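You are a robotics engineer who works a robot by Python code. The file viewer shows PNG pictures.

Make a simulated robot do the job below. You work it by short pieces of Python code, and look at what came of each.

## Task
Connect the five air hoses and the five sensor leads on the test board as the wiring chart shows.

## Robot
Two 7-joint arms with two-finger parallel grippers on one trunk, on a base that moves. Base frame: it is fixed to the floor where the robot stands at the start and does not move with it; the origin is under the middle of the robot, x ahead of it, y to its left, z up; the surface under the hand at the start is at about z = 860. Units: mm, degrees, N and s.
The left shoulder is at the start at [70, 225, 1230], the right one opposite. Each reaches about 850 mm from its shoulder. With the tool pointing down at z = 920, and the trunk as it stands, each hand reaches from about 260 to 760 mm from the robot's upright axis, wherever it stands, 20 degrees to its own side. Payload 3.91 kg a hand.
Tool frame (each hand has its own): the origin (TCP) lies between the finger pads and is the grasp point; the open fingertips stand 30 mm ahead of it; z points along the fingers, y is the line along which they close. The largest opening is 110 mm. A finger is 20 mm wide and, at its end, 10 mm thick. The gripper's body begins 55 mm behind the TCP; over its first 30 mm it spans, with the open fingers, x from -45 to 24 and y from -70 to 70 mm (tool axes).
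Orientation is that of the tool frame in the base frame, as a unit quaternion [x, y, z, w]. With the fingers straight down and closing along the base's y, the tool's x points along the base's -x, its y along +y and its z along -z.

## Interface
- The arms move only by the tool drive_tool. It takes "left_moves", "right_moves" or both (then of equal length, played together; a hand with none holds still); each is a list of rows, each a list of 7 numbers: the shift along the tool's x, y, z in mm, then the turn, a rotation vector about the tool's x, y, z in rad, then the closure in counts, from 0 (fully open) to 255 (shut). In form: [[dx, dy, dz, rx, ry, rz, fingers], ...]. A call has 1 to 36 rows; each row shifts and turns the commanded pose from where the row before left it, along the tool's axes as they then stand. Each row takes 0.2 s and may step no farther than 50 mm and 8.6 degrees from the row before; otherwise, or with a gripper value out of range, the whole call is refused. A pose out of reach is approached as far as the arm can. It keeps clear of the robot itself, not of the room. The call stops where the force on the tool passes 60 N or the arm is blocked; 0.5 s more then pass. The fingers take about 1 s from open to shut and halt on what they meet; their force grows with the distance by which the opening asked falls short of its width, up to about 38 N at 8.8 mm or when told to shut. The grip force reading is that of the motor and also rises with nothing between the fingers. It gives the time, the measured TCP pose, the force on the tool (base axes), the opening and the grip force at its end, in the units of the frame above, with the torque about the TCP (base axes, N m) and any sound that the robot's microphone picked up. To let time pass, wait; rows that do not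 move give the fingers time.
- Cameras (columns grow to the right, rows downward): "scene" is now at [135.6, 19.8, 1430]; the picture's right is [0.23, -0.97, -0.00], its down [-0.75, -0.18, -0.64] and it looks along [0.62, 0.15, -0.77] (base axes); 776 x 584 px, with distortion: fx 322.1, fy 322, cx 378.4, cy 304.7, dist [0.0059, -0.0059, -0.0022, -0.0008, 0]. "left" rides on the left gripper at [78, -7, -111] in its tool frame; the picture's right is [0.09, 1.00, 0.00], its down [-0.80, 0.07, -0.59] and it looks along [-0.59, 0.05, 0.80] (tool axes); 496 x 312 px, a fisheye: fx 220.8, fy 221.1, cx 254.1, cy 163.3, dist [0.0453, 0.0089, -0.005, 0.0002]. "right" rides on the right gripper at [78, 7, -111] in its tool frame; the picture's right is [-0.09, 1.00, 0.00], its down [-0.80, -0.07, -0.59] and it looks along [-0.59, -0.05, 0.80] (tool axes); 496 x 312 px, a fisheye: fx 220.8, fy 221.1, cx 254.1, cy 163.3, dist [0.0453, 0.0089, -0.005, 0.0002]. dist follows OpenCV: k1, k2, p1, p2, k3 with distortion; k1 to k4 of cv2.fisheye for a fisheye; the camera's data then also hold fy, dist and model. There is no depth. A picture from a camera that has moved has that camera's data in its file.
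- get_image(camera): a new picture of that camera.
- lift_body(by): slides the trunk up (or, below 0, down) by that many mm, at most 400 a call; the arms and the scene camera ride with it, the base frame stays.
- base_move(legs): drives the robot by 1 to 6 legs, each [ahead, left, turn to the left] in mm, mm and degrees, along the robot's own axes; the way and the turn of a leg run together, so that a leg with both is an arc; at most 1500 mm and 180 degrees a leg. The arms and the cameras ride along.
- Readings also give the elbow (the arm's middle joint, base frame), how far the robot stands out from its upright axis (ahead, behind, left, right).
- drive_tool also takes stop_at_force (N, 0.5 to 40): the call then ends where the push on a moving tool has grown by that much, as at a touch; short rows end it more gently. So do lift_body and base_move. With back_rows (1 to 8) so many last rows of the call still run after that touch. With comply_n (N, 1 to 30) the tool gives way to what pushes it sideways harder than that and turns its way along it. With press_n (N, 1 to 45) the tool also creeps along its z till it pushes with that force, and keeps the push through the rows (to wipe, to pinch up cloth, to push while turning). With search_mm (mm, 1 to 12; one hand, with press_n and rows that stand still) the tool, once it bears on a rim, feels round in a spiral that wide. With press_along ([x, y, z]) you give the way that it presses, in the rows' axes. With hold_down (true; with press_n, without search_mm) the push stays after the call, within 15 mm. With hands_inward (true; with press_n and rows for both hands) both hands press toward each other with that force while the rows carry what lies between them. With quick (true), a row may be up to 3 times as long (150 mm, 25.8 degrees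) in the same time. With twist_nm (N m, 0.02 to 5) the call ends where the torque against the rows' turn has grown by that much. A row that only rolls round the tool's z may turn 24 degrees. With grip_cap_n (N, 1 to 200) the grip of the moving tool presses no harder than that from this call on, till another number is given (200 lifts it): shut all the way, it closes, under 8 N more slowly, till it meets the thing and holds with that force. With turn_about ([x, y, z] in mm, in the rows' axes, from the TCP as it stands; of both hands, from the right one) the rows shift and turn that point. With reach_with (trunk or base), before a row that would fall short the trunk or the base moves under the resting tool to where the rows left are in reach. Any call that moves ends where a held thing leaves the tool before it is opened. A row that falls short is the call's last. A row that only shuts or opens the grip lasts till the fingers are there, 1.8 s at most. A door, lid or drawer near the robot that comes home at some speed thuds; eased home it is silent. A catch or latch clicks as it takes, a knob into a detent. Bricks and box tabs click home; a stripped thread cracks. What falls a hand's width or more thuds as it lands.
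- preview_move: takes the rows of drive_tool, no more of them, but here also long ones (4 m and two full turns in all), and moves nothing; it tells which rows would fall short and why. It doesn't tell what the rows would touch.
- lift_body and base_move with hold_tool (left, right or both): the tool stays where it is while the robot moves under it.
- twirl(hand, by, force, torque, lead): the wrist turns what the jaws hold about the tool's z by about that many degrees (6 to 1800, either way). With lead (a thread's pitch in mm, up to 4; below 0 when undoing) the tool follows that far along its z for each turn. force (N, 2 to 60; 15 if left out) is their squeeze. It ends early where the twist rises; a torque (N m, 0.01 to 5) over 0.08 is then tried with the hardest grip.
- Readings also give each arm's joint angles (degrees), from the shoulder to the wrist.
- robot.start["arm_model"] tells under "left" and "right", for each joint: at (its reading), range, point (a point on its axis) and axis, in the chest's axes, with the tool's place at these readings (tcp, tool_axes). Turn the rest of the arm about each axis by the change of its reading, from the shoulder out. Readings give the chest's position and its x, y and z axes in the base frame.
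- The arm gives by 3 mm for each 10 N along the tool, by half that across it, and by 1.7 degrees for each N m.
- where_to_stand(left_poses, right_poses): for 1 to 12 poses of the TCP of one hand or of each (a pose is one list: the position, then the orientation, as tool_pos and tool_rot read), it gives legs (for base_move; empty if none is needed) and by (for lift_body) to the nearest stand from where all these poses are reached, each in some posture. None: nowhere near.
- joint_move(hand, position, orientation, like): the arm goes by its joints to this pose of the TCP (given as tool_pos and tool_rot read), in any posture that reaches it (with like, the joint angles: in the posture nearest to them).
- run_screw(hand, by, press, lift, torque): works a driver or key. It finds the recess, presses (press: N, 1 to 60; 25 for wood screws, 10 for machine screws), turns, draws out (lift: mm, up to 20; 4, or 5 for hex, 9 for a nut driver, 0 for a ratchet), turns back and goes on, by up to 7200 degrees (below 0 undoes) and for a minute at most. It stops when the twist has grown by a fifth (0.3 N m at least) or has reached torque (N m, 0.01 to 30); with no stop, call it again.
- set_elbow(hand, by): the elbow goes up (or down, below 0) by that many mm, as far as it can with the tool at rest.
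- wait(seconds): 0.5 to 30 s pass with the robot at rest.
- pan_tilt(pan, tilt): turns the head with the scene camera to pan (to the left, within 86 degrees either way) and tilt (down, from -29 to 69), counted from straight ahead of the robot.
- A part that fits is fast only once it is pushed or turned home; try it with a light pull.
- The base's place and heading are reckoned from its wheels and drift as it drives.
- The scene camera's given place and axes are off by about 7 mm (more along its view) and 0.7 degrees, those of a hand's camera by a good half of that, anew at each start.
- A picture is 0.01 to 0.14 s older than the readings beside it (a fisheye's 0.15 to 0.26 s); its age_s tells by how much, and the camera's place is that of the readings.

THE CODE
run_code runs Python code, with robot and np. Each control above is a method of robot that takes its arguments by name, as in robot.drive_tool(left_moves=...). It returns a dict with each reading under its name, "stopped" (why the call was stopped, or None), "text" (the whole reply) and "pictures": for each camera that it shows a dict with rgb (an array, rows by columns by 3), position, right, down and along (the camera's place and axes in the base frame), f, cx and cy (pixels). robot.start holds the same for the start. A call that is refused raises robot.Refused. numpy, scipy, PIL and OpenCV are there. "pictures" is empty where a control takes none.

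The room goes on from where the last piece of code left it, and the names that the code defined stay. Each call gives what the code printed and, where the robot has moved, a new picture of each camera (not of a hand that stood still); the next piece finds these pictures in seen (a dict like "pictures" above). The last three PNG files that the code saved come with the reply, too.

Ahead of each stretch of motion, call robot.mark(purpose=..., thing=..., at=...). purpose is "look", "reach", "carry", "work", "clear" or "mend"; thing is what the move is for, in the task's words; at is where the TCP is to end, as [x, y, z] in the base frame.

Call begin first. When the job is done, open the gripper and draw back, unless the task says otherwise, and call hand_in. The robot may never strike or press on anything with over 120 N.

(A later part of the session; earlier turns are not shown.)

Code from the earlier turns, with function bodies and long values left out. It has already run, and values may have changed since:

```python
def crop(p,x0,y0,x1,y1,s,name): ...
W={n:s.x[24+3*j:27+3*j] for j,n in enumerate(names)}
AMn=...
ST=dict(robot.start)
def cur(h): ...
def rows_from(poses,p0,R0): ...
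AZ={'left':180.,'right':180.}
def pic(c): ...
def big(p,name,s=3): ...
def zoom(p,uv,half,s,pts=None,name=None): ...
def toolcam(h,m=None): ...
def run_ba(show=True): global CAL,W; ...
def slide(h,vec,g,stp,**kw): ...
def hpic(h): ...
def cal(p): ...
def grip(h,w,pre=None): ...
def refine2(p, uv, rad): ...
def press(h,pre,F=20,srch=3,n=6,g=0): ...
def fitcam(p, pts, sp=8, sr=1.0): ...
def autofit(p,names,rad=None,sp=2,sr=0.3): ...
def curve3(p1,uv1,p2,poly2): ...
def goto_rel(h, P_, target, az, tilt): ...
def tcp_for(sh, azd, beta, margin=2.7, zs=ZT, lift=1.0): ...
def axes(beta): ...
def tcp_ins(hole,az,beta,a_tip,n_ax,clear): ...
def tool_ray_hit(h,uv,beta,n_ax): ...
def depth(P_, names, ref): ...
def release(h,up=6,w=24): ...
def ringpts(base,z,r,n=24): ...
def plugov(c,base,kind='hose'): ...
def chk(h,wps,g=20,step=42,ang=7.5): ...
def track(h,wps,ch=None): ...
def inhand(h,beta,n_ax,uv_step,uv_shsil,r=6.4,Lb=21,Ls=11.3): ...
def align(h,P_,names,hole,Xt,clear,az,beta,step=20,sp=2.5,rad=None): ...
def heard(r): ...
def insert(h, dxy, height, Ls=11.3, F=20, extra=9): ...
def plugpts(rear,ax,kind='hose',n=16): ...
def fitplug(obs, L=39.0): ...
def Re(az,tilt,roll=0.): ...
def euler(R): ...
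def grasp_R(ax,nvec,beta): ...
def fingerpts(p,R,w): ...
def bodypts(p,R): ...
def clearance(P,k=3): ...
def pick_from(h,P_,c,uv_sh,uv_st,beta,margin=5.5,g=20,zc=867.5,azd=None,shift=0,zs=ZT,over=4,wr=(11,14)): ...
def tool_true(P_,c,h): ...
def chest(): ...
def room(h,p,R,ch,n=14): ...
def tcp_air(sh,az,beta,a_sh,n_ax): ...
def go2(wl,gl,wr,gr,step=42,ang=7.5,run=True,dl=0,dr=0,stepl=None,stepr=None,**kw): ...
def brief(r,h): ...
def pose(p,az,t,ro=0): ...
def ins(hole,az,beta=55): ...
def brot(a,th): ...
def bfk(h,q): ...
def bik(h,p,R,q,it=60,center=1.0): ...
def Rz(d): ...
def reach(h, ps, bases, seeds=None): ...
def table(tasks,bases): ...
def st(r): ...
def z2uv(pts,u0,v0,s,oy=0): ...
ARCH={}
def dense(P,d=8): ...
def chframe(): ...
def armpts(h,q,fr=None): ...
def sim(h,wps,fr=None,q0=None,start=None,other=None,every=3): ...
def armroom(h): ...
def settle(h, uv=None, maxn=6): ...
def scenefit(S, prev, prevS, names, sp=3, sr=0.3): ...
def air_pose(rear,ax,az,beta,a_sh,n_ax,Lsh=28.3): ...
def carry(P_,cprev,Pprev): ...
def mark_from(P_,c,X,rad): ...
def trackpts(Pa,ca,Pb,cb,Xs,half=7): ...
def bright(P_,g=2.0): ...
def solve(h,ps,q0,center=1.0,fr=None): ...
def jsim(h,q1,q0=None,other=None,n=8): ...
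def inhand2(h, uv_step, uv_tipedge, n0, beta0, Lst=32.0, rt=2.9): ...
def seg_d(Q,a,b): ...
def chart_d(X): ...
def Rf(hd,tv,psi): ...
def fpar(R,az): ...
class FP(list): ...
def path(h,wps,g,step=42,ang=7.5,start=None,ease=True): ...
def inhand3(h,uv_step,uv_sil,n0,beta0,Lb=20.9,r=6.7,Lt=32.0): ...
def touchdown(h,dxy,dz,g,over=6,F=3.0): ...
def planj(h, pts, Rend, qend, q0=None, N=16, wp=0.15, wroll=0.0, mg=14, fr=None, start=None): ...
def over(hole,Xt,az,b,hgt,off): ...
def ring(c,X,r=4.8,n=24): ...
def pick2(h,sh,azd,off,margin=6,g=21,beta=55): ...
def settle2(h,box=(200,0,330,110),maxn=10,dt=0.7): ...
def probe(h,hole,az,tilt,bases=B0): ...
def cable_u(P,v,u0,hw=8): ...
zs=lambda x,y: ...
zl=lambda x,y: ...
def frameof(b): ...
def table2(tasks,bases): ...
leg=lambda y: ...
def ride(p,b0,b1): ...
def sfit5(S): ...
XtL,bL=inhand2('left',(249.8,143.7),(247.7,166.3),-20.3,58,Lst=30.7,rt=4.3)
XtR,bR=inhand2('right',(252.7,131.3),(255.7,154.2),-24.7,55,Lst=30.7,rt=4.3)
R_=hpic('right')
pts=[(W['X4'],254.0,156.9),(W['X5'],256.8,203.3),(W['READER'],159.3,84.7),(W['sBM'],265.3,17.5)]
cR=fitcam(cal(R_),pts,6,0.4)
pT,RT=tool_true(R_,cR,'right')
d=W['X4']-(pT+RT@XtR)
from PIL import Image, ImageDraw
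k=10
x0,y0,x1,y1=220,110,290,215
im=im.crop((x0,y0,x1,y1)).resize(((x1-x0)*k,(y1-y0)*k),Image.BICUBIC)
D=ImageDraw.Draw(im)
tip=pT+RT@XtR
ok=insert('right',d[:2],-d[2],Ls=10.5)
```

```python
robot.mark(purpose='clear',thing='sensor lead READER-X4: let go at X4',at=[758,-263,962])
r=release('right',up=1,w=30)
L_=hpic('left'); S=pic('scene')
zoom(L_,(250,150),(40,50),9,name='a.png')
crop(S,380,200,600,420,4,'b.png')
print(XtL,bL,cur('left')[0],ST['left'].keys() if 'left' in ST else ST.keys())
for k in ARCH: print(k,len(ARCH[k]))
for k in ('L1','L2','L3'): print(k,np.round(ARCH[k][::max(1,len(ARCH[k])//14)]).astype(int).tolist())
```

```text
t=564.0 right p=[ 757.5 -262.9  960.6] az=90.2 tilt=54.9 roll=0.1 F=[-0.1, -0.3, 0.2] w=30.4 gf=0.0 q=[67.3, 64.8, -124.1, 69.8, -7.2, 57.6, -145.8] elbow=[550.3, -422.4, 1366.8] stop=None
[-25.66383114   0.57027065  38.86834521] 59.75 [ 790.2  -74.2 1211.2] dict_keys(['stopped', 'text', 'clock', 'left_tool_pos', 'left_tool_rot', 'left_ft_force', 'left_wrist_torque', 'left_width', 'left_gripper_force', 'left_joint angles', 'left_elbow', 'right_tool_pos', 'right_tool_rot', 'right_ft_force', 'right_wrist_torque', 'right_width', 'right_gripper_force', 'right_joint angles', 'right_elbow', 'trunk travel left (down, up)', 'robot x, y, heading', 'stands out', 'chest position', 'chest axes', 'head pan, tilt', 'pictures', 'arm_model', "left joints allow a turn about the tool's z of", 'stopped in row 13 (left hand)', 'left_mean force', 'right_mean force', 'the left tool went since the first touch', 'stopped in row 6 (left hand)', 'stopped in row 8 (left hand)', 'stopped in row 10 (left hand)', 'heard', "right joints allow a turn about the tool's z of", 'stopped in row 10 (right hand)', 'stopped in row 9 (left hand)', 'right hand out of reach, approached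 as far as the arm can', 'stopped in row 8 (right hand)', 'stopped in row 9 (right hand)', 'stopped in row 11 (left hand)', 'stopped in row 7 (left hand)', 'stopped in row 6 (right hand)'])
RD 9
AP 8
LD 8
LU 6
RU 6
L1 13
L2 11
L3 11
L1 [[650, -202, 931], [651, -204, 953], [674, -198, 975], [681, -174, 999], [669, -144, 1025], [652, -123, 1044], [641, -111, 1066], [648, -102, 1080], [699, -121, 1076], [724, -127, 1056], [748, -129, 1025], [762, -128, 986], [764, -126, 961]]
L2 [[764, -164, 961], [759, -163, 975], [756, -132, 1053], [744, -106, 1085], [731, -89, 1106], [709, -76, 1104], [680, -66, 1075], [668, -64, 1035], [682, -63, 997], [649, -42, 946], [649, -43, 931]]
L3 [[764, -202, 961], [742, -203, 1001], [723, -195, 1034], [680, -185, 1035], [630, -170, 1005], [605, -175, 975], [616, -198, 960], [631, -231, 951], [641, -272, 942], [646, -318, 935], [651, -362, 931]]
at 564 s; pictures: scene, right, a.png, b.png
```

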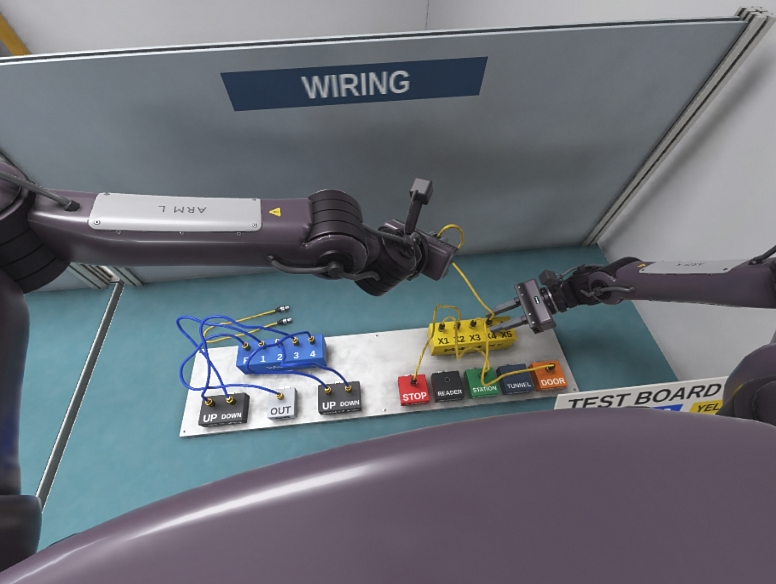

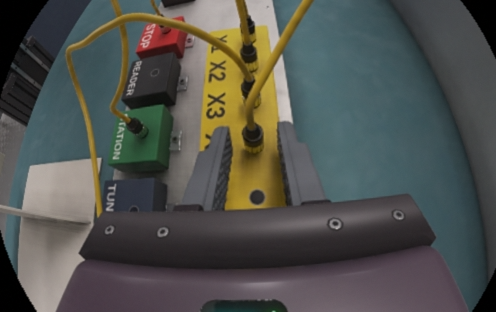

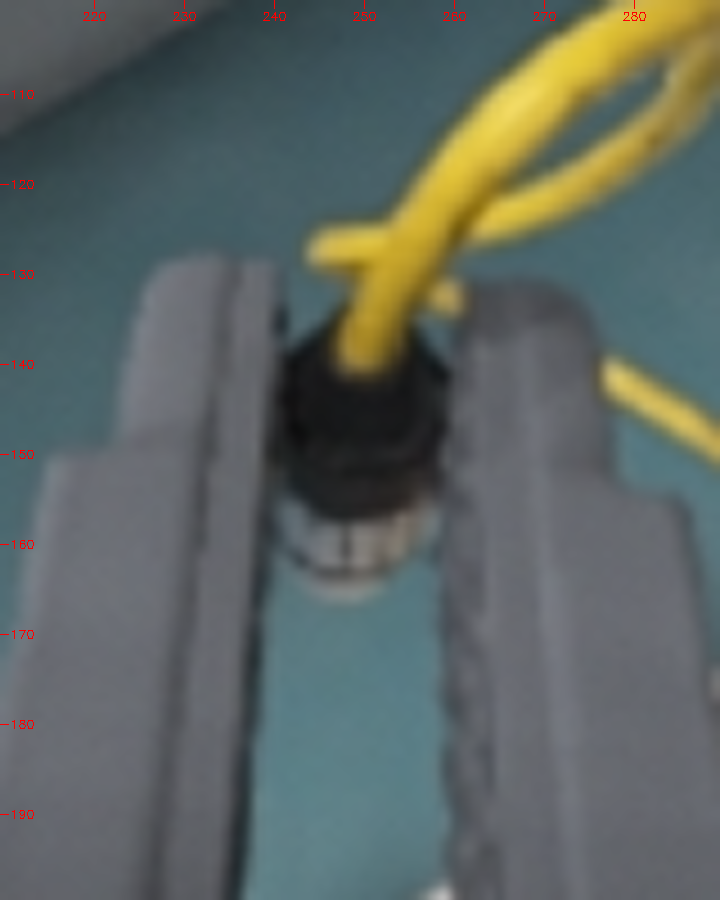

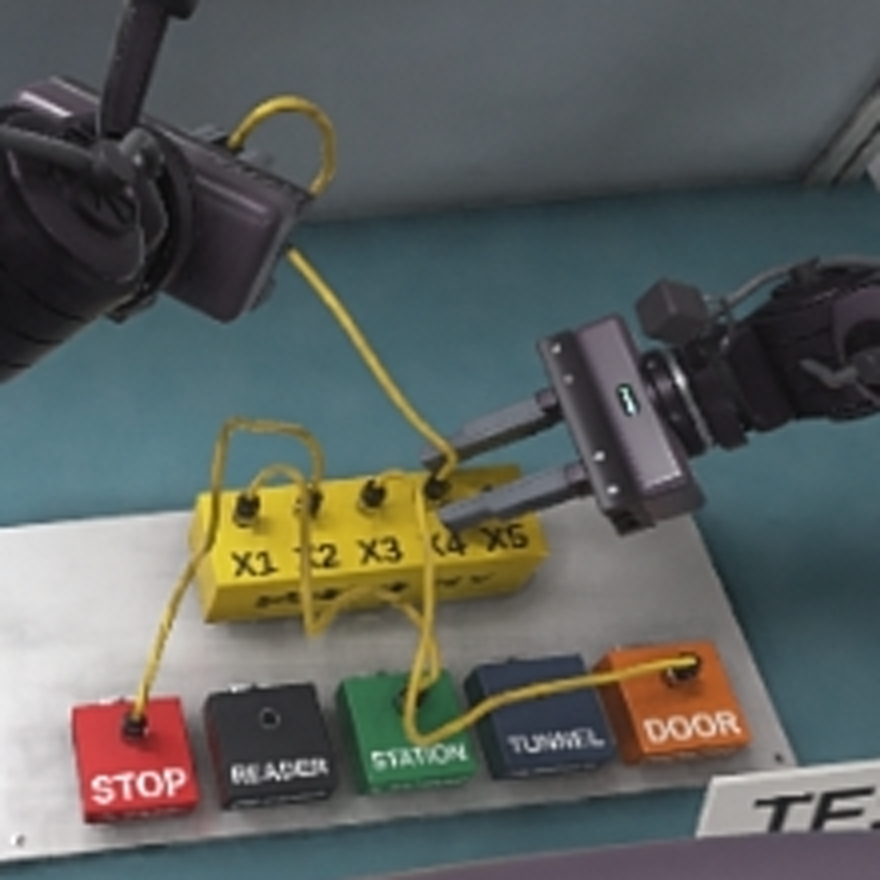

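```python
print(ST['left_joint angles'],ST['right_joint angles'],AZ)
offL=np.array([-5,2,-1.])
for hh in (-20,-30,-40):
    pe=over('READER',XtL,hh,bL,9,offL); print(hh,pe.round(1))
    wl=[((700,-85,1180),-38,56),((610,-92,1120),hh,58),((592,-95,1030),hh,bL),((pe[0]-14,pe[1]+6,975),hh,bL),(pe,hh,bL)]
    Q=sim('left',wl,every=1)
pR,RRr=cur('right')
wr=[(pR-RRr[:,2]*45,90,55),((770,-340,1050),90,52)]
Q=sim('right',wr,every=1)
```

```text
[92.9, 13.7, -104.6, 108.0, -30.6, -38.5, -59.7] [67.3, 64.8, -124.1, 69.8, -7.2, 57.6, -145.8] {'left': -40, 'right': 90}
-20 [ 625.  -113.2  952.4]
0 [ 769.  -77. 1206.] [  91.   14. -103.  111.  -33.  -43.  -58.] err 0.0 elb [ 644.  354. 1430.] chart 200 wall 226 hoses 87 other nan
1 [ 732.  -82. 1194.] [  87.   12. -103.  116.  -35.  -50.  -56.] err 0.0 elb [ 645.  347. 1413.] chart 167 wall 263 hoses 63 other nan
2 [ 696.  -85. 1178.] [  83.   10. -104.  119.  -36.  -59.  -54.] err 0.0 elb [ 646.  335. 1390.] chart 139 wall 299 hoses 47 other nan
3 [ 661.  -88. 1162.] [  73.    6. -101.  119.  -46.  -73.  -48.] err 0.0 elb [ 638.  311. 1337.] chart 111 wall 331 hoses 43 other nan
4 [ 633.  -90. 1145.] [ 60.   2. -99. 117. -51. -88. -46.] err 0.0 elb [ 613.  289. 1277.] chart 90 wall 356 hoses 40 other nan
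5 [ 609.  -92. 1117.] [  57.   -2. -105.  113.  -47.  -95.  -43.] err 0.0 elb [ 603.  268. 1262.] chart 75 wall 366 hoses 22 other nan
6 [ 598.  -93. 1079.] [  60.   -7. -115.  109.  -45.  -94.  -34.] err 0.0 elb [ 612.  244. 1277.] chart 77 wall 357 hoses 17 other nan
7 [ 592.  -94. 1040.] [  62.  -12. -123.  103.  -42.  -92.  -27.] err 0.0 elb [ 613.  218. 1286.] chart 79 wall 356 hoses 35 other nan
8 [ 599. -100. 1001.] [  64.  -18. -131.   95.  -38.  -87.  -23.] err 0.0 elb [ 610.  190. 1293.] chart 81 wall 359 hoses 50 other nan
9 [ 615. -109.  967.] [  63.  -21. -138.   88.  -19.  -82.  -34.] err 0.0 elb [ 606.  178. 1293.] chart 88 wall 363 hoses 51 other nan
10 [ 625. -113.  952.] [  62.  -21. -141.   84.   -8.  -80.  -43.] err 0.0 elb [ 602.  179. 1286.] chart 95 wall 367 hoses 44 other nan
-30 [ 626.6 -110.   952.4]
0 [ 770.  -77. 1206.] [  91.   14. -103.  111.  -33.  -43.  -58.] err 0.0 elb [ 644.  354. 1430.] chart 200 wall 226 hoses 88 other nan
1 [ 733.  -81. 1194.] [  87.   12. -103.  115.  -35.  -50.  -56.] err 0.0 elb [ 645.  347. 1413.] chart 168 wall 262 hoses 64 other nan
2 [ 698.  -85. 1179.] [  83.   10. -104.  119.  -36.  -58.  -54.] err 0.0 elb [ 646.  336. 1392.] chart 141 wall 297 hoses 48 other nan
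3 [ 663.  -88. 1163.] [  78.    7. -104.  120.  -39.  -68.  -51.] err 0.0 elb [ 644.  319. 1362.] chart 116 wall 325 hoses 43 other nan
4 [ 630.  -90. 1143.] [  72.    3. -107.  120.  -40.  -79.  -49.] err 0.0 elb [ 637.  298. 1330.] chart 95 wall 332 hoses 38 other nan
5 [ 607.  -92. 1113.] [  72.   -3. -115.  117.  -35.  -83.  -44.] err 0.0 elb [ 638.  269. 1331.] chart 81 wall 331 hoses 20 other nan
6 [ 597.  -93. 1076.] [  75.  -10. -125.  113.  -31.  -83.  -36.] err 0.0 elb [ 641.  233. 1346.] chart 84 wall 328 hoses 15 other nan
7 [ 592.  -95. 1037.] [  76.  -17. -133.  107.  -26.  -83.  -31.] err 0.0 elb [ 635.  199. 1348.] chart 90 wall 334 hoses 35 other nan
8 [ 600.  -99. 1000.] [  75.  -21. -141.  101.  -13.  -80.  -36.] err 0.0 elb [ 628.  181. 1342.] chart 97 wall 341 hoses 47 other nan
9 [ 617. -106.  967.] [  71.  -21. -145.   93.   -2.  -75.  -46.] err 4.0 elb [ 620.  180. 1323.] chart 102 wall 349 hoses 52 other nan
10 [ 627. -110.  952.] [  68.  -21. -145.   89.   -2.  -73.  -47.] err 7.6 elb [ 616.  180. 1314.] chart 106 wall 353 hoses 47 other nan
-40 [ 628.8 -107.1  952.4]
0 [ 770.  -77. 1206.] [  91.   13. -103.  111.  -34.  -43.  -58.] err 0.0 elb [ 644.  353. 1430.] chart 199 wall 226 hoses 88 other nan
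1 [ 733.  -81. 1194.] [  87.   12. -103.  115.  -36.  -51.  -55.] err 0.0 elb [ 646.  345. 1412.] chart 167 wall 262 hoses 64 other nan
2 [ 698.  -85. 1179.] [  84.   10. -104.  119.  -36.  -58.  -54.] err 0.0 elb [ 646.  336. 1393.] chart 141 wall 297 hoses 48 other nan
3 [ 663.  -88. 1163.] [  82.    8. -108.  121.  -32.  -64.  -55.] err 0.0 elb [ 647.  325. 1382.] chart 120 wall 322 hoses 43 other nan
4 [ 630.  -90. 1143.] [  83.    4. -116.  123.  -23.  -69.  -56.] err 0.0 elb [ 650.  305. 1386.] chart 101 wall 319 hoses 38 other nan
5 [ 607.  -92. 1113.] [  87.   -4. -126.  121.  -12.  -72.  -54.] err 0.0 elb [ 654.  264. 1402.] chart 91 wall 315 hoses 19 other nan
6 [ 597.  -93. 1075.] [  88.  -14. -136.  117.   -3.  -74.  -51.] err 0.0 elb [ 650.  218. 1408.] chart 93 wall 319 hoses 14 other nan
7 [ 592.  -95. 1037.] [  86.  -21. -144.  111.    5.  -75.  -50.] err 0.0 elb [ 641.  184. 1396.] chart 98 wall 328 hoses 35 other nan
8 [ 601.  -98. 1000.] [  81.  -21. -145.  104.    0.  -72.  -48.] err 10.4 elb [ 636.  182. 1371.] chart 104 wall 333 hoses 43 other nan
9 [ 619. -103.  967.] [  76.  -21. -145.   96.   -3.  -67.  -47.] err 20.8 elb [ 630.  181. 1349.] chart 107 wall 339 hoses 42 other nan
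10 [ 629. -107.  952.] [  74.  -21. -145.   92.   -3.  -65.  -49.] err 24.5 elb [ 626.  181. 1338.] chart 109 wall 343 hoses 35 other nan
0 [ 758. -282.  972.] [  70.   68. -125.   70.  -11.   59. -148.] err 0.0 elb [ 548. -433. 1373.] chart 91 wall 205 hoses 49 other nan
1 [ 759. -312. 1000.] [  76.   71. -128.   71.  -17.   63. -153.] err 0.0 elb [ 537. -442. 1390.] chart 99 wall 204 hoses 77 other nan
2 [ 766. -333. 1034.] [  86.   73. -131.   71.  -29.   64. -159.] err 0.0 elb [ 530. -448. 1408.] chart 116 wall 197 hoses 102 other nan
3 [ 770. -340. 1050.] [  90.   74. -131.   72.  -36.   63. -163.] err 0.0 elb [ 527. -449. 1415.] chart 126 wall 193 hoses 114 other nan
at 564 s; pictures: none, as the robot has not moved
```

```python
hh=-17
pe=over('READER',XtL,hh,bL,10,offL); print(pe.round(1))
wl=[((700,-90,1185),-34,56),((606,-98,1135),-22,58),((585,-102,1040),hh,bL),((pe[0]-16,pe[1]+4,978),hh,bL),(pe,hh,bL)]
Q=sim('left',wl+[(pe-[0,0,22],hh,bL)],every=1)
wr=[(pR-RRr[:,2]*45,90,55),((768,-345,1045),88,54)]
go2(wl,0,wr,30,stepl=32,stepr=30,dl=2,run=False)
```

```text
[ 624.6 -114.2  953.4]
0 [ 770.  -78. 1207.] [  91.   13. -103.  111.  -34.  -43.  -57.] err 0.0 elb [ 645.  351. 1430.] chart 199 wall 226 hoses 89 other nan
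1 [ 734.  -85. 1197.] [  87.   10. -101.  114.  -40.  -52.  -52.] err 0.0 elb [ 648.  336. 1410.] chart 164 wall 261 hoses 67 other nan
2 [ 698.  -90. 1184.] [ 81.   7. -99. 117. -48. -63. -45.] err 0.0 elb [ 647.  316. 1378.] chart 132 wall 297 hoses 53 other nan
3 [ 662.  -93. 1171.] [ 68.   3. -95. 117. -59. -76. -41.] err 0.0 elb [ 632.  295. 1317.] chart 106 wall 332 hoses 51 other nan
4 [ 627.  -96. 1155.] [ 55.   0. -94. 116. -61. -90. -42.] err 0.0 elb [ 602.  279. 1259.] chart 83 wall 366 hoses 49 other nan
5 [ 602.  -99. 1127.] [  53.   -3. -101.  113.  -55.  -97.  -41.] err 0.0 elb [ 594.  262. 1249.] chart 68 wall 375 hoses 31 other nan
6 [ 591. -100. 1090.] [  55.   -7. -110.  108.  -50.  -98.  -35.] err 0.0 elb [ 597.  242. 1255.] chart 65 wall 372 hoses 23 other nan
7 [ 585. -101. 1053.] [  56.  -11. -118.  102.  -47.  -97.  -28.] err 0.0 elb [ 598.  221. 1261.] chart 66 wall 371 hoses 31 other nan
8 [ 590. -105. 1015.] [  58.  -16. -125.   95.  -44.  -92.  -23.] err 0.0 elb [ 599.  198. 1271.] chart 68 wall 370 hoses 47 other nan
9 [ 607. -110.  981.] [  60.  -21. -132.   88.  -37.  -86.  -22.] err 0.0 elb [ 599.  177. 1282.] chart 76 wall 370 hoses 46 other nan
10 [ 625. -114.  949.] [  59.  -21. -139.   82.  -11.  -81.  -42.] err 0.0 elb [ 595.  178. 1276.] chart 89 wall 368 hoses 39 other nan
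11 [ 625. -114.  931.] [  56.  -21. -143.   78.   -0.  -80.  -50.] err 0.0 elb [ 587.  178. 1264.] chart 76 wall 368 hoses 33 other nan
16 left hand would fall short: row 8, 9, 10, 11, 12 (row 8: the arm would meet the robot's body; short by 8.0 mm and 1.0 degrees; another posture of the arm reaches the last pose; with reach_with the robot looks for a place from which the rows are in reach)
at 564 s; pictures: scene
```

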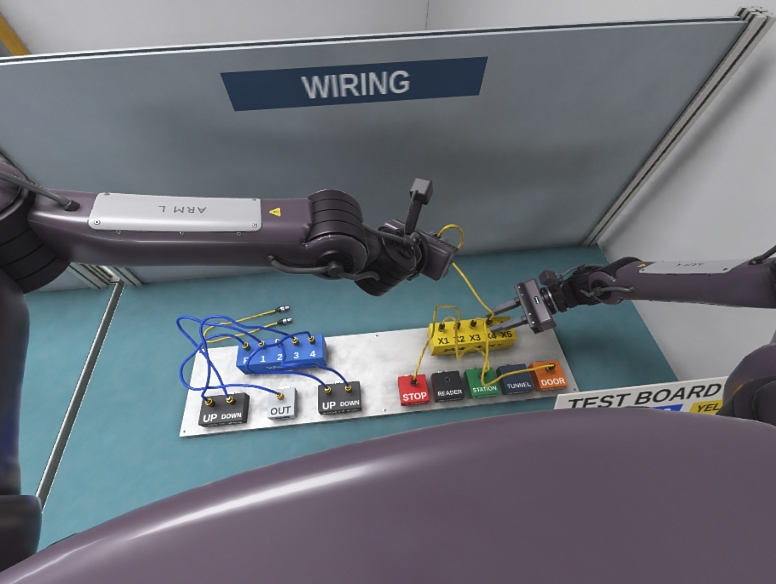

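```python
def pv(h,wps,g=0,step=32):
    ps=path(h,wps,g,step,7.5); return len(ps),robot.preview_move(**{h+'_moves':rows_from(ps,*cur(h))[:36]})['text'][:230]
for hm,he,xm in ((-40,-25,592),(-45,-30,592),(-35,-22,598),(-50,-35,595),(-55,-45,598)):
    pe=over('READER',XtL,he,bL,10,offL)
    wl=[((700,-88,1185),-40,56),((xm+18,-92,1135),hm,58),((xm,-95,1040),hm,bL),((pe[0]-12,pe[1]+5,978),(hm+3*he)/4,bL),(pe,he,bL),(pe-[0,0,23],he,bL)]
    print(hm,he,xm,pv('left',wl))
print(AMn['left']['rg'])
```

```text
-40 -25 592 (14, 'every row is in reach')
-45 -30 592 (14, 'every row is in reach')
-35 -22 598 (14, 'every row is in reach')
-50 -35 595 (14, 'every row is in reach')
-55 -45 598 (14, 'every row is in reach')
[[ -66.  170.]
 [ -23.  147.]
 [-147.  147.]
 [   2.  144.]
 [ -84.   84.]
 [-115.  115.]
 [-172.  172.]]
at 564 s; pictures: scene
```

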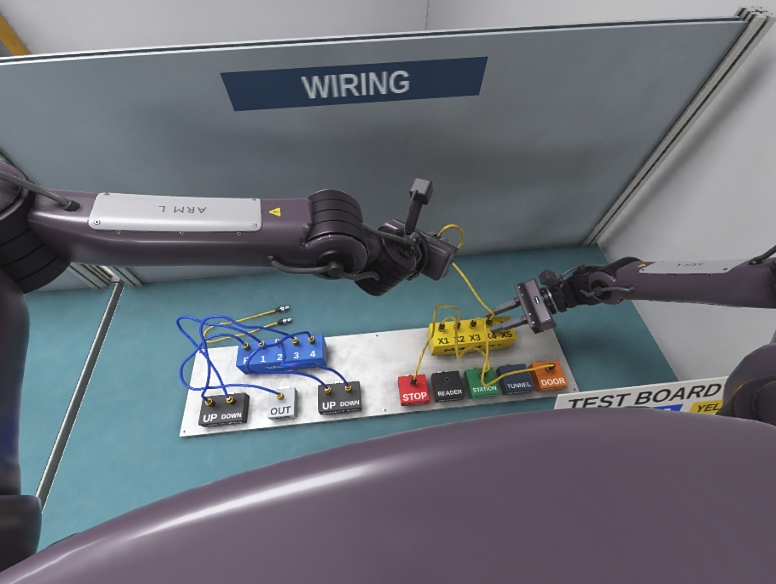

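```python
he=-27; pe=over('READER',XtL,he,bL,10,offL)
wl=[((700,-90,1185),-40,56),((608,-96,1138),-40,58),((590,-99,1040),-38,bL),((pe[0]-12,pe[1]+5,978),-29,bL),(pe,he,bL)]
robot.mark(purpose='carry',thing='sensor lead READER-X4: other plug to READER (right hand draws back)',at=[float(v) for v in pe])
r=go2(wl,0,wr,30,stepl=32,stepr=30,dl=2)
robot.wait(seconds=0.5)
L_=hpic('left'); S=pic('scene')
big(L_,'a.png',3); zoom(L_,(250,155),(40,50),9,name='b.png')
```

```text
16 left hand would fall short: row 9 (row 9: the arm would meet the robot's body; short by 8.0 mm and 0.0 degrees; another posture of the arm reaches the last pose; with reach_with the robot looks for a place from which the rows are in reach)
at 565 s; pictures: scene, a.png, b.png
```

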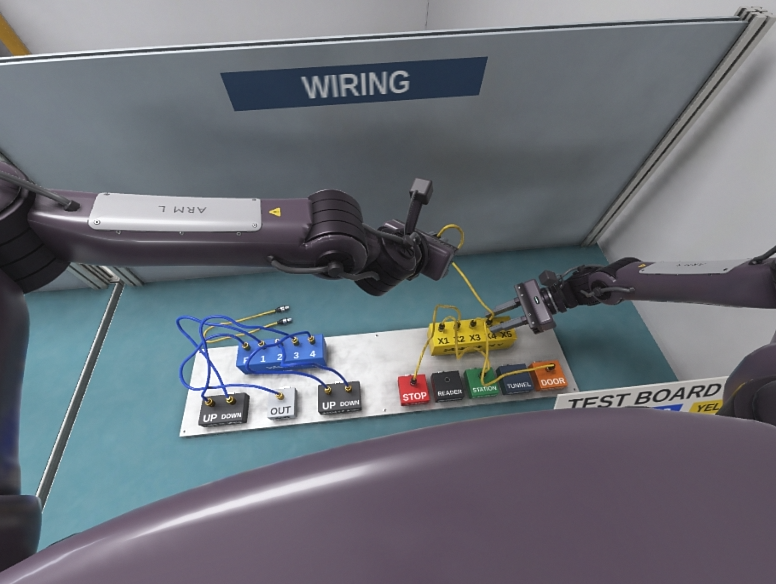

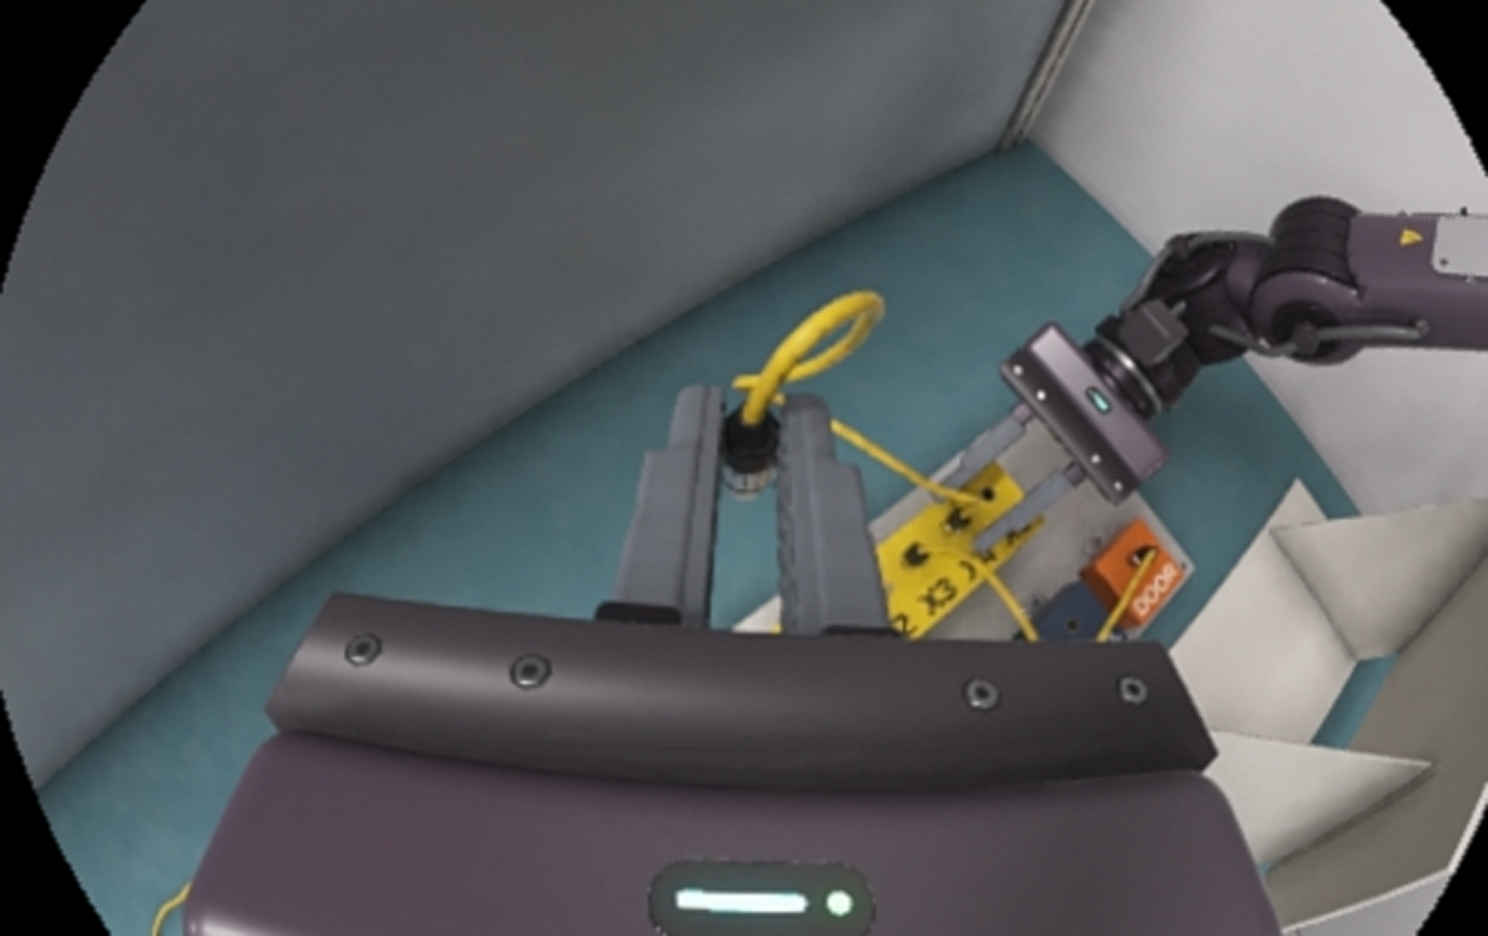

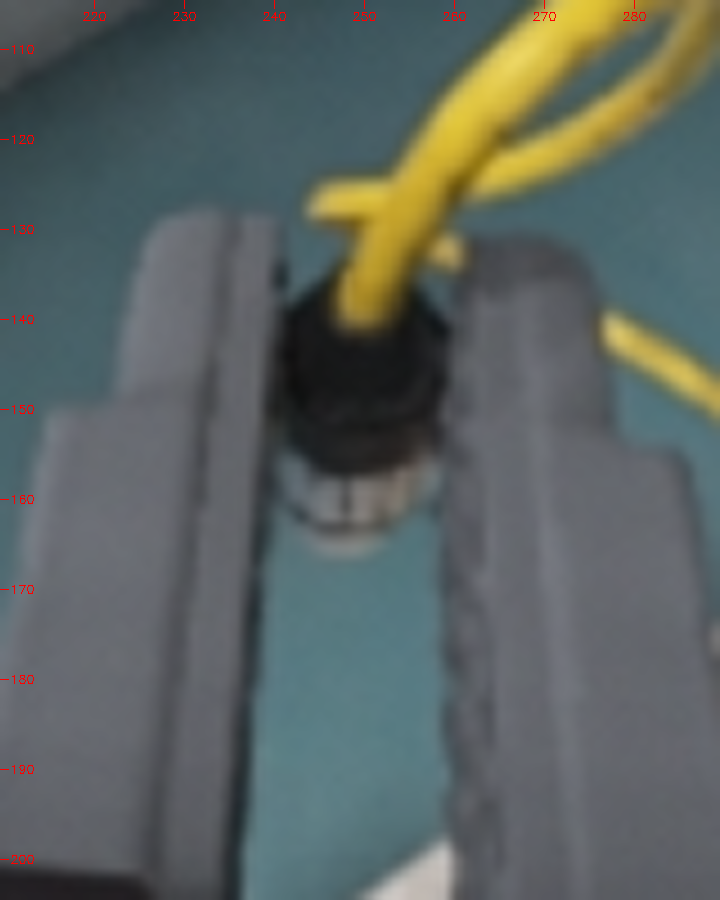

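```python
he=-29; pe=over('READER',XtL,he,bL,10,offL)
wl=[((700,-90,1185),-43,56),((612,-94,1138),-47,58),((594,-97,1040),-45,bL),((pe[0]-12,pe[1]+5,978),-33,bL),(pe,he,bL)]
robot.mark(purpose='carry',thing='sensor lead READER-X4: other plug to READER (right hand draws back)',at=[float(v) for v in pe])
r=go2(wl,0,wr,30,stepl=32,stepr=30,dl=2)
if r is not None:
    robot.wait(seconds=0.5)
    L_=hpic('left'); S=pic('scene')
    big(L_,'a.png',3); zoom(L_,(250,155),(40,50),9,name='b.png')
```

```text
16 every row is in reach
t=568.3 left p=[ 626.4 -109.9  952.6] az=-29.3 tilt=59.7 roll=0.2 F=[0.4, -0.4, -0.1] w=12.5 gf=38.3 q=[51.1, -8.1, -140.4, 83.0, 46.3, -63.7, -105.4] elbow=[570.8, 240.7, 1238.5] stop=None
t=568.3 right p=[ 768.8 -344.2 1045.7] az=87.7 tilt=54.2 roll=0.5 F=[-0.1, 0.1, -0.3] w=30.4 gf=0.0 q=[89.4, 73.6, -136.5, 70.3, -23.0, 66.2, -153.6] elbow=[518.0, -448.7, 1420.5] stop=None
at 569 s; pictures: scene, right, left, a.png, b.png
```

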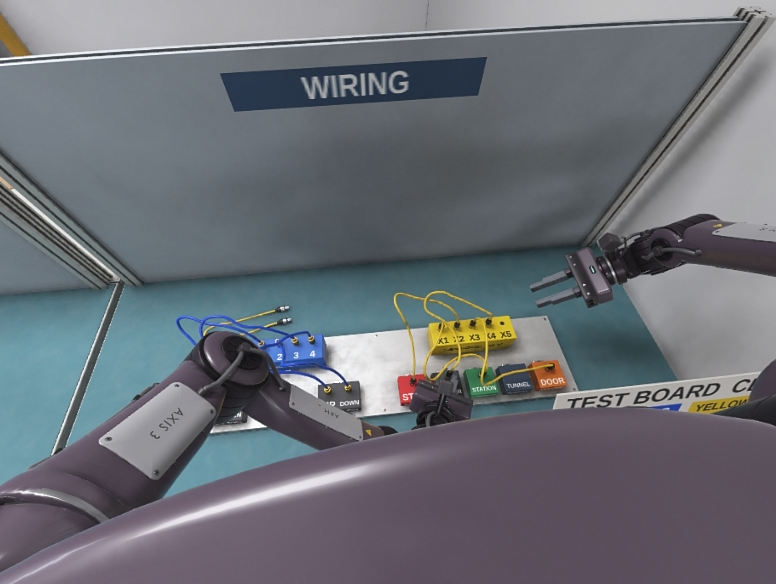

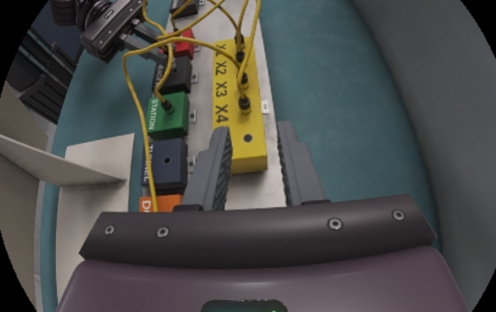

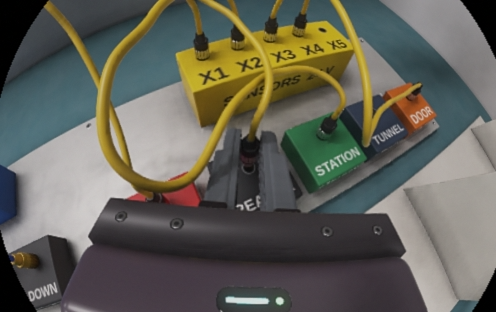

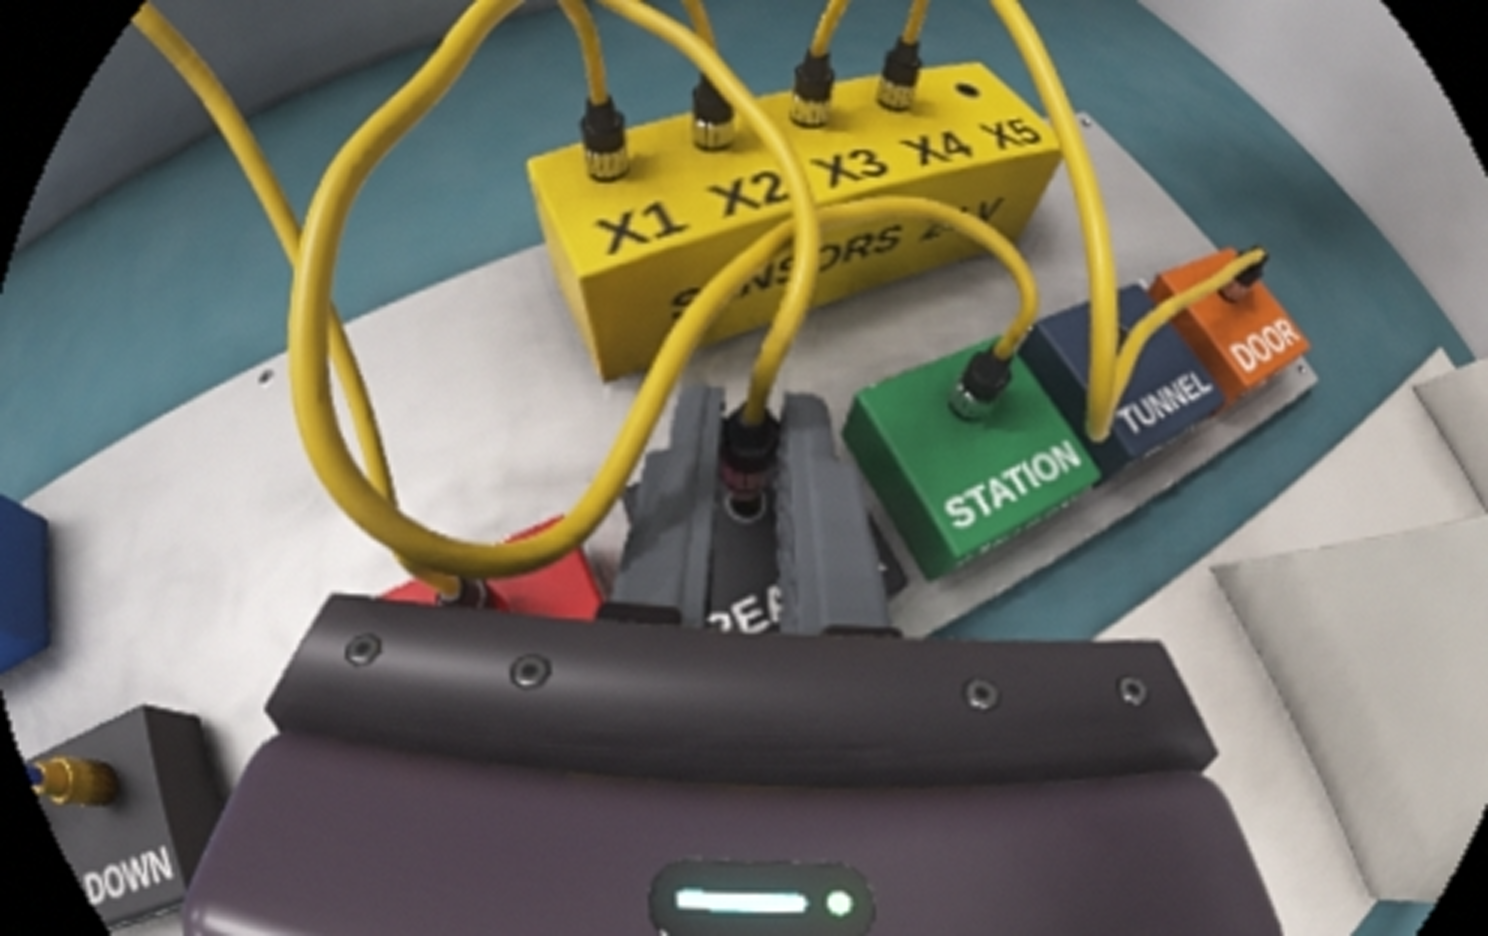

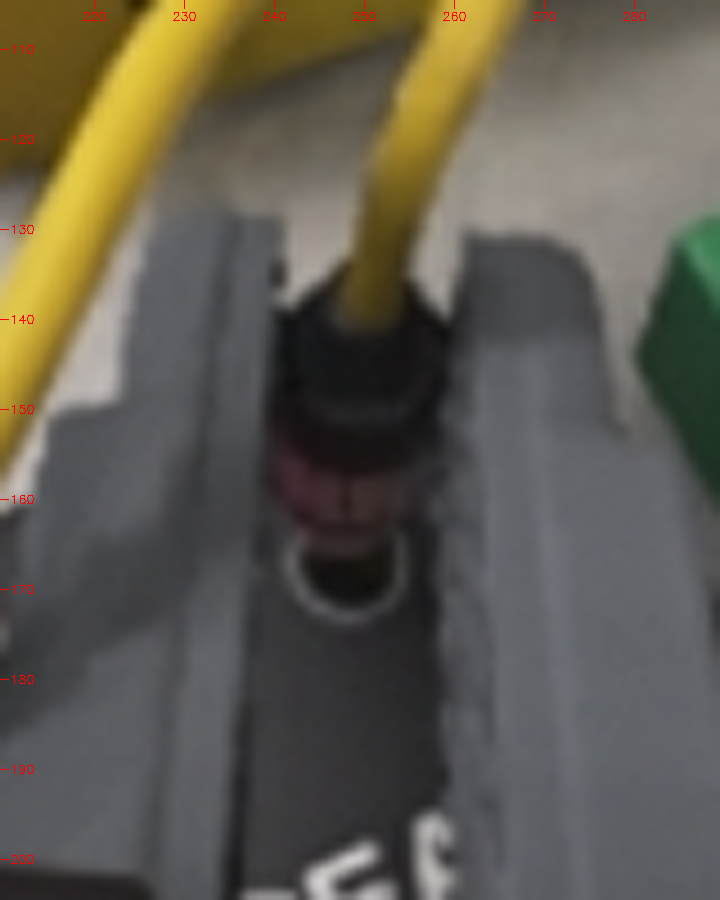

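```python
a=np.hstack([zoom(L_,uv,12,14) for uv in ((322,30),(88,125),(361,40),(248,167))]); Image.fromarray(a).save('a.png')
def dark(P,uv,r=4):
    g=P['rgb'].astype(float).mean(2); u,v=int(round(uv[0])),int(round(uv[1])); w=g[v-r:v+r+1,u-r:u+r+1]; w=np.maximum(0,(np.median(w)+w.min())/2+8-w); yy,xx=np.mgrid[v-r:v+r+1,u-r:u+r+1]; return (w*xx).sum()/w.sum(),(w*yy).sum()/w.sum()
print(dark(L_,(322,30),6),dark(L_,(88,125)),dark(L_,(361,40),3))
pts=[(W['READER'],247.9,167.2),(W['X5'],*dark(L_,(322,30),6)),(W['sBM'],*dark(L_,(88,125))),(W['sBR'],*dark(L_,(361,40),3))]
cL=fitcam(cal(L_),pts,6,0.4)
pT,RT=tool_true(L_,cL,'left')
d=W['READER']-(pT+RT@XtL); print('d',d.round(2),'off',(cur('left')[0]-pT).round(2))
zoom(L_,(248,160),(25,25),14,pts=np.vstack([ring(cL,W['READER']),ring(cL,pT+RT@XtL,4.3,12)]),name='b.png')
```

```text
(np.float64(321.97944939899185), np.float64(29.584335013571156)) (np.float64(87.25838103025349), np.float64(124.37694194603436)) (np.float64(362.13238770685575), np.float64(38.38297872340425))
  cam fix [ 9.42 -3.41  0.69  0.08  0.7   0.19] res [0.1, 0.6, 0.3, 1.5]
d [-1.32 -0.08 -9.53] off [-6.86  2.49 -1.63]
at 569 s; pictures: a.png, b.png
```

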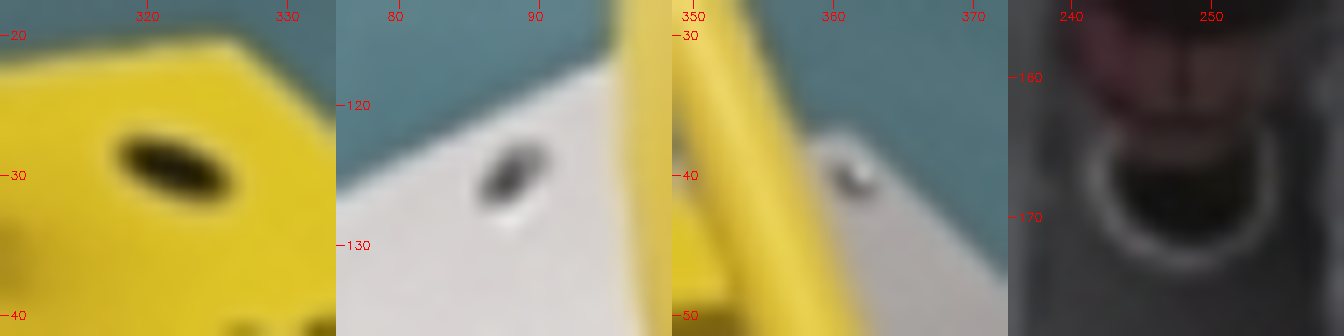

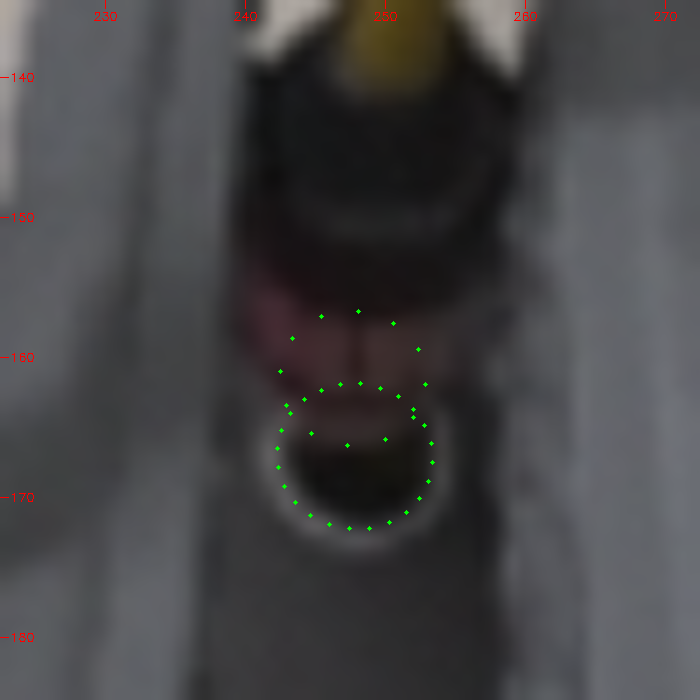

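```python
robot.mark(purpose='work',thing='sensor lead READER-X4: plug into READER',at=[625,-110,932])
ok=insert('left',d[:2],-d[2],Ls=10.5); print(ok)
```

```text
t=571.6 left p=[ 625.1 -111.1  937. ] az=-29.1 tilt=59.9 roll=-0.1 F=[-0.8, -1.3, -0.6] w=12.5 gf=37.7 q=[38.9, -2.6, -130.4, 78.0, 52.1, -52.6, -122.5] elbow=[524.4, 264.8, 1192.3] stop=stopped in row 10 (left hand): the force on the tool changed by as much as was asked; the commanded pose now lies on the row's line, as far along as the tool got
   > stopped in row 10 (left hand): the force on the tool changed by as much as was asked; the commanded pose now lies on the row's line, as far along as the tool got
tip depth 6.1
t=573.9 left p=[ 625.  -111.7  932.6] az=-28.4 tilt=60.3 roll=-0.4 F=[-0.7, -0.4, 1.7] w=12.5 gf=38.0 q=[35.9, -1.9, -128.0, 76.2, 53.3, -49.6, -125.6] elbow=[514.3, 264.9, 1179.0] stop=stopped in row 8 (left hand): the force on the tool changed by as much as was asked; the commanded pose now lies on the row's line, as far along as the tool got
   > heard: snap
   > stopped in row 8 (left hand): the force on the tool changed by as much as was asked; the commanded pose now lies on the row's line, as far along as the tool got
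tip depth 10.5
True
at 574 s; pictures: scene, left
```

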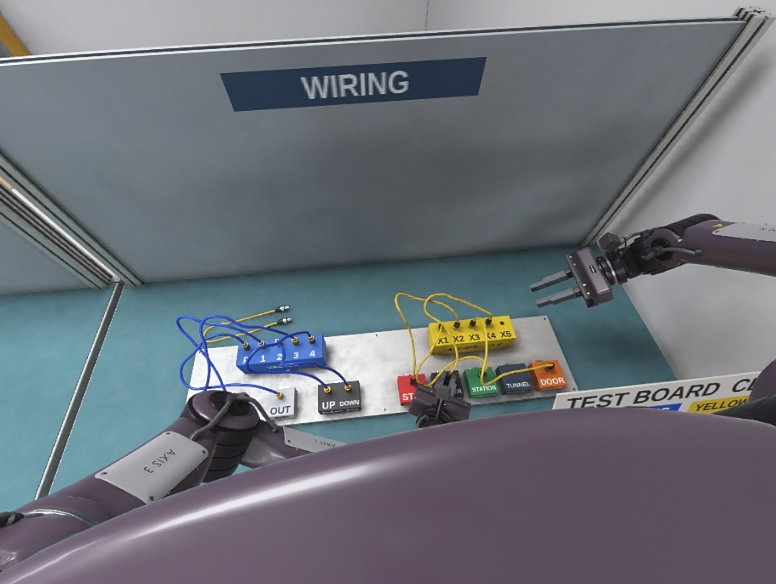

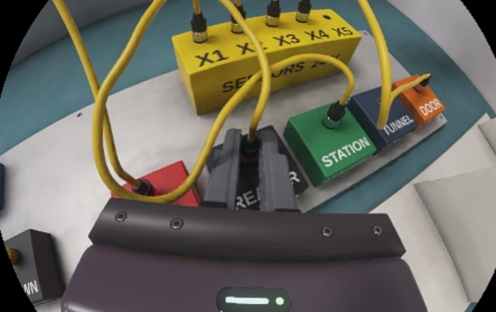

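```python
robot.mark(purpose='clear',thing='sensor lead READER-X4: let go at READER',at=[625,-111,933])
r=release('left',up=1,w=30)
for k in ARCH: print(k,np.round(ARCH[k]).astype(int).tolist())
S=pic('scene'); crop(S,160,290,340,430,6,'a.png')
```

```text
t=574.7 left p=[ 625.7 -110.2  932.3] az=-28.9 tilt=59.7 roll=0.2 F=[-0.3, 0.5, -0.6] w=30.5 gf=0.1 q=[36.1, -1.7, -127.5, 76.8, 52.4, -50.3, -125.8] elbow=[514.0, 265.6, 1185.0] stop=None
RD [[759, 255, 957], [721, 231, 1000], [672, 214, 1057], [647, 193, 1099], [646, 166, 1097], [651, 146, 1062], [659, 139, 1034], [656, 118, 985], [648, 104, 930]]
AP [[761, 333, 960], [762, 348, 1006], [735, 392, 1030], [691, 408, 1048], [669, 398, 1071], [641, 381, 1057], [645, 330, 1010], [646, 256, 930]]
LD [[761, 295, 960], [766, 321, 1011], [774, 355, 1025], [782, 395, 1036], [790, 440, 1045], [760, 435, 1035], [713, 405, 985], [645, 363, 930]]
LU [[761, 219, 960], [775, 260, 1040], [770, 330, 1090], [700, 385, 1085], [655, 405, 1030], [645, 409, 930]]
RU [[647, 150, 930], [640, 180, 1030], [625, 225, 1080], [680, 240, 1080], [740, 205, 1020], [762, 181, 960]]
L1 [[650, -202, 931], [651, -204, 953], [674, -198, 975], [681, -174, 999], [669, -144, 1025], [652, -123, 1044], [641, -111, 1066], [648, -102, 1080], [699, -121, 1076], [724, -127, 1056], [748, -129, 1025], [762, -128, 986], [764, -126, 961]]
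L2 [[764, -164, 961], [759, -163, 975], [756, -132, 1053], [744, -106, 1085], [731, -89, 1106], [709, -76, 1104], [680, -66, 1075], [668, -64, 1035], [682, -63, 997], [649, -42, 946], [649, -43, 931]]
L3 [[764, -202, 961], [742, -203, 1001], [723, -195, 1034], [680, -185, 1035], [630, -170, 1005], [605, -175, 975], [616, -198, 960], [631, -231, 951], [641, -272, 942], [646, -318, 935], [651, -362, 931]]
at 575 s; pictures: scene, left, a.png
```

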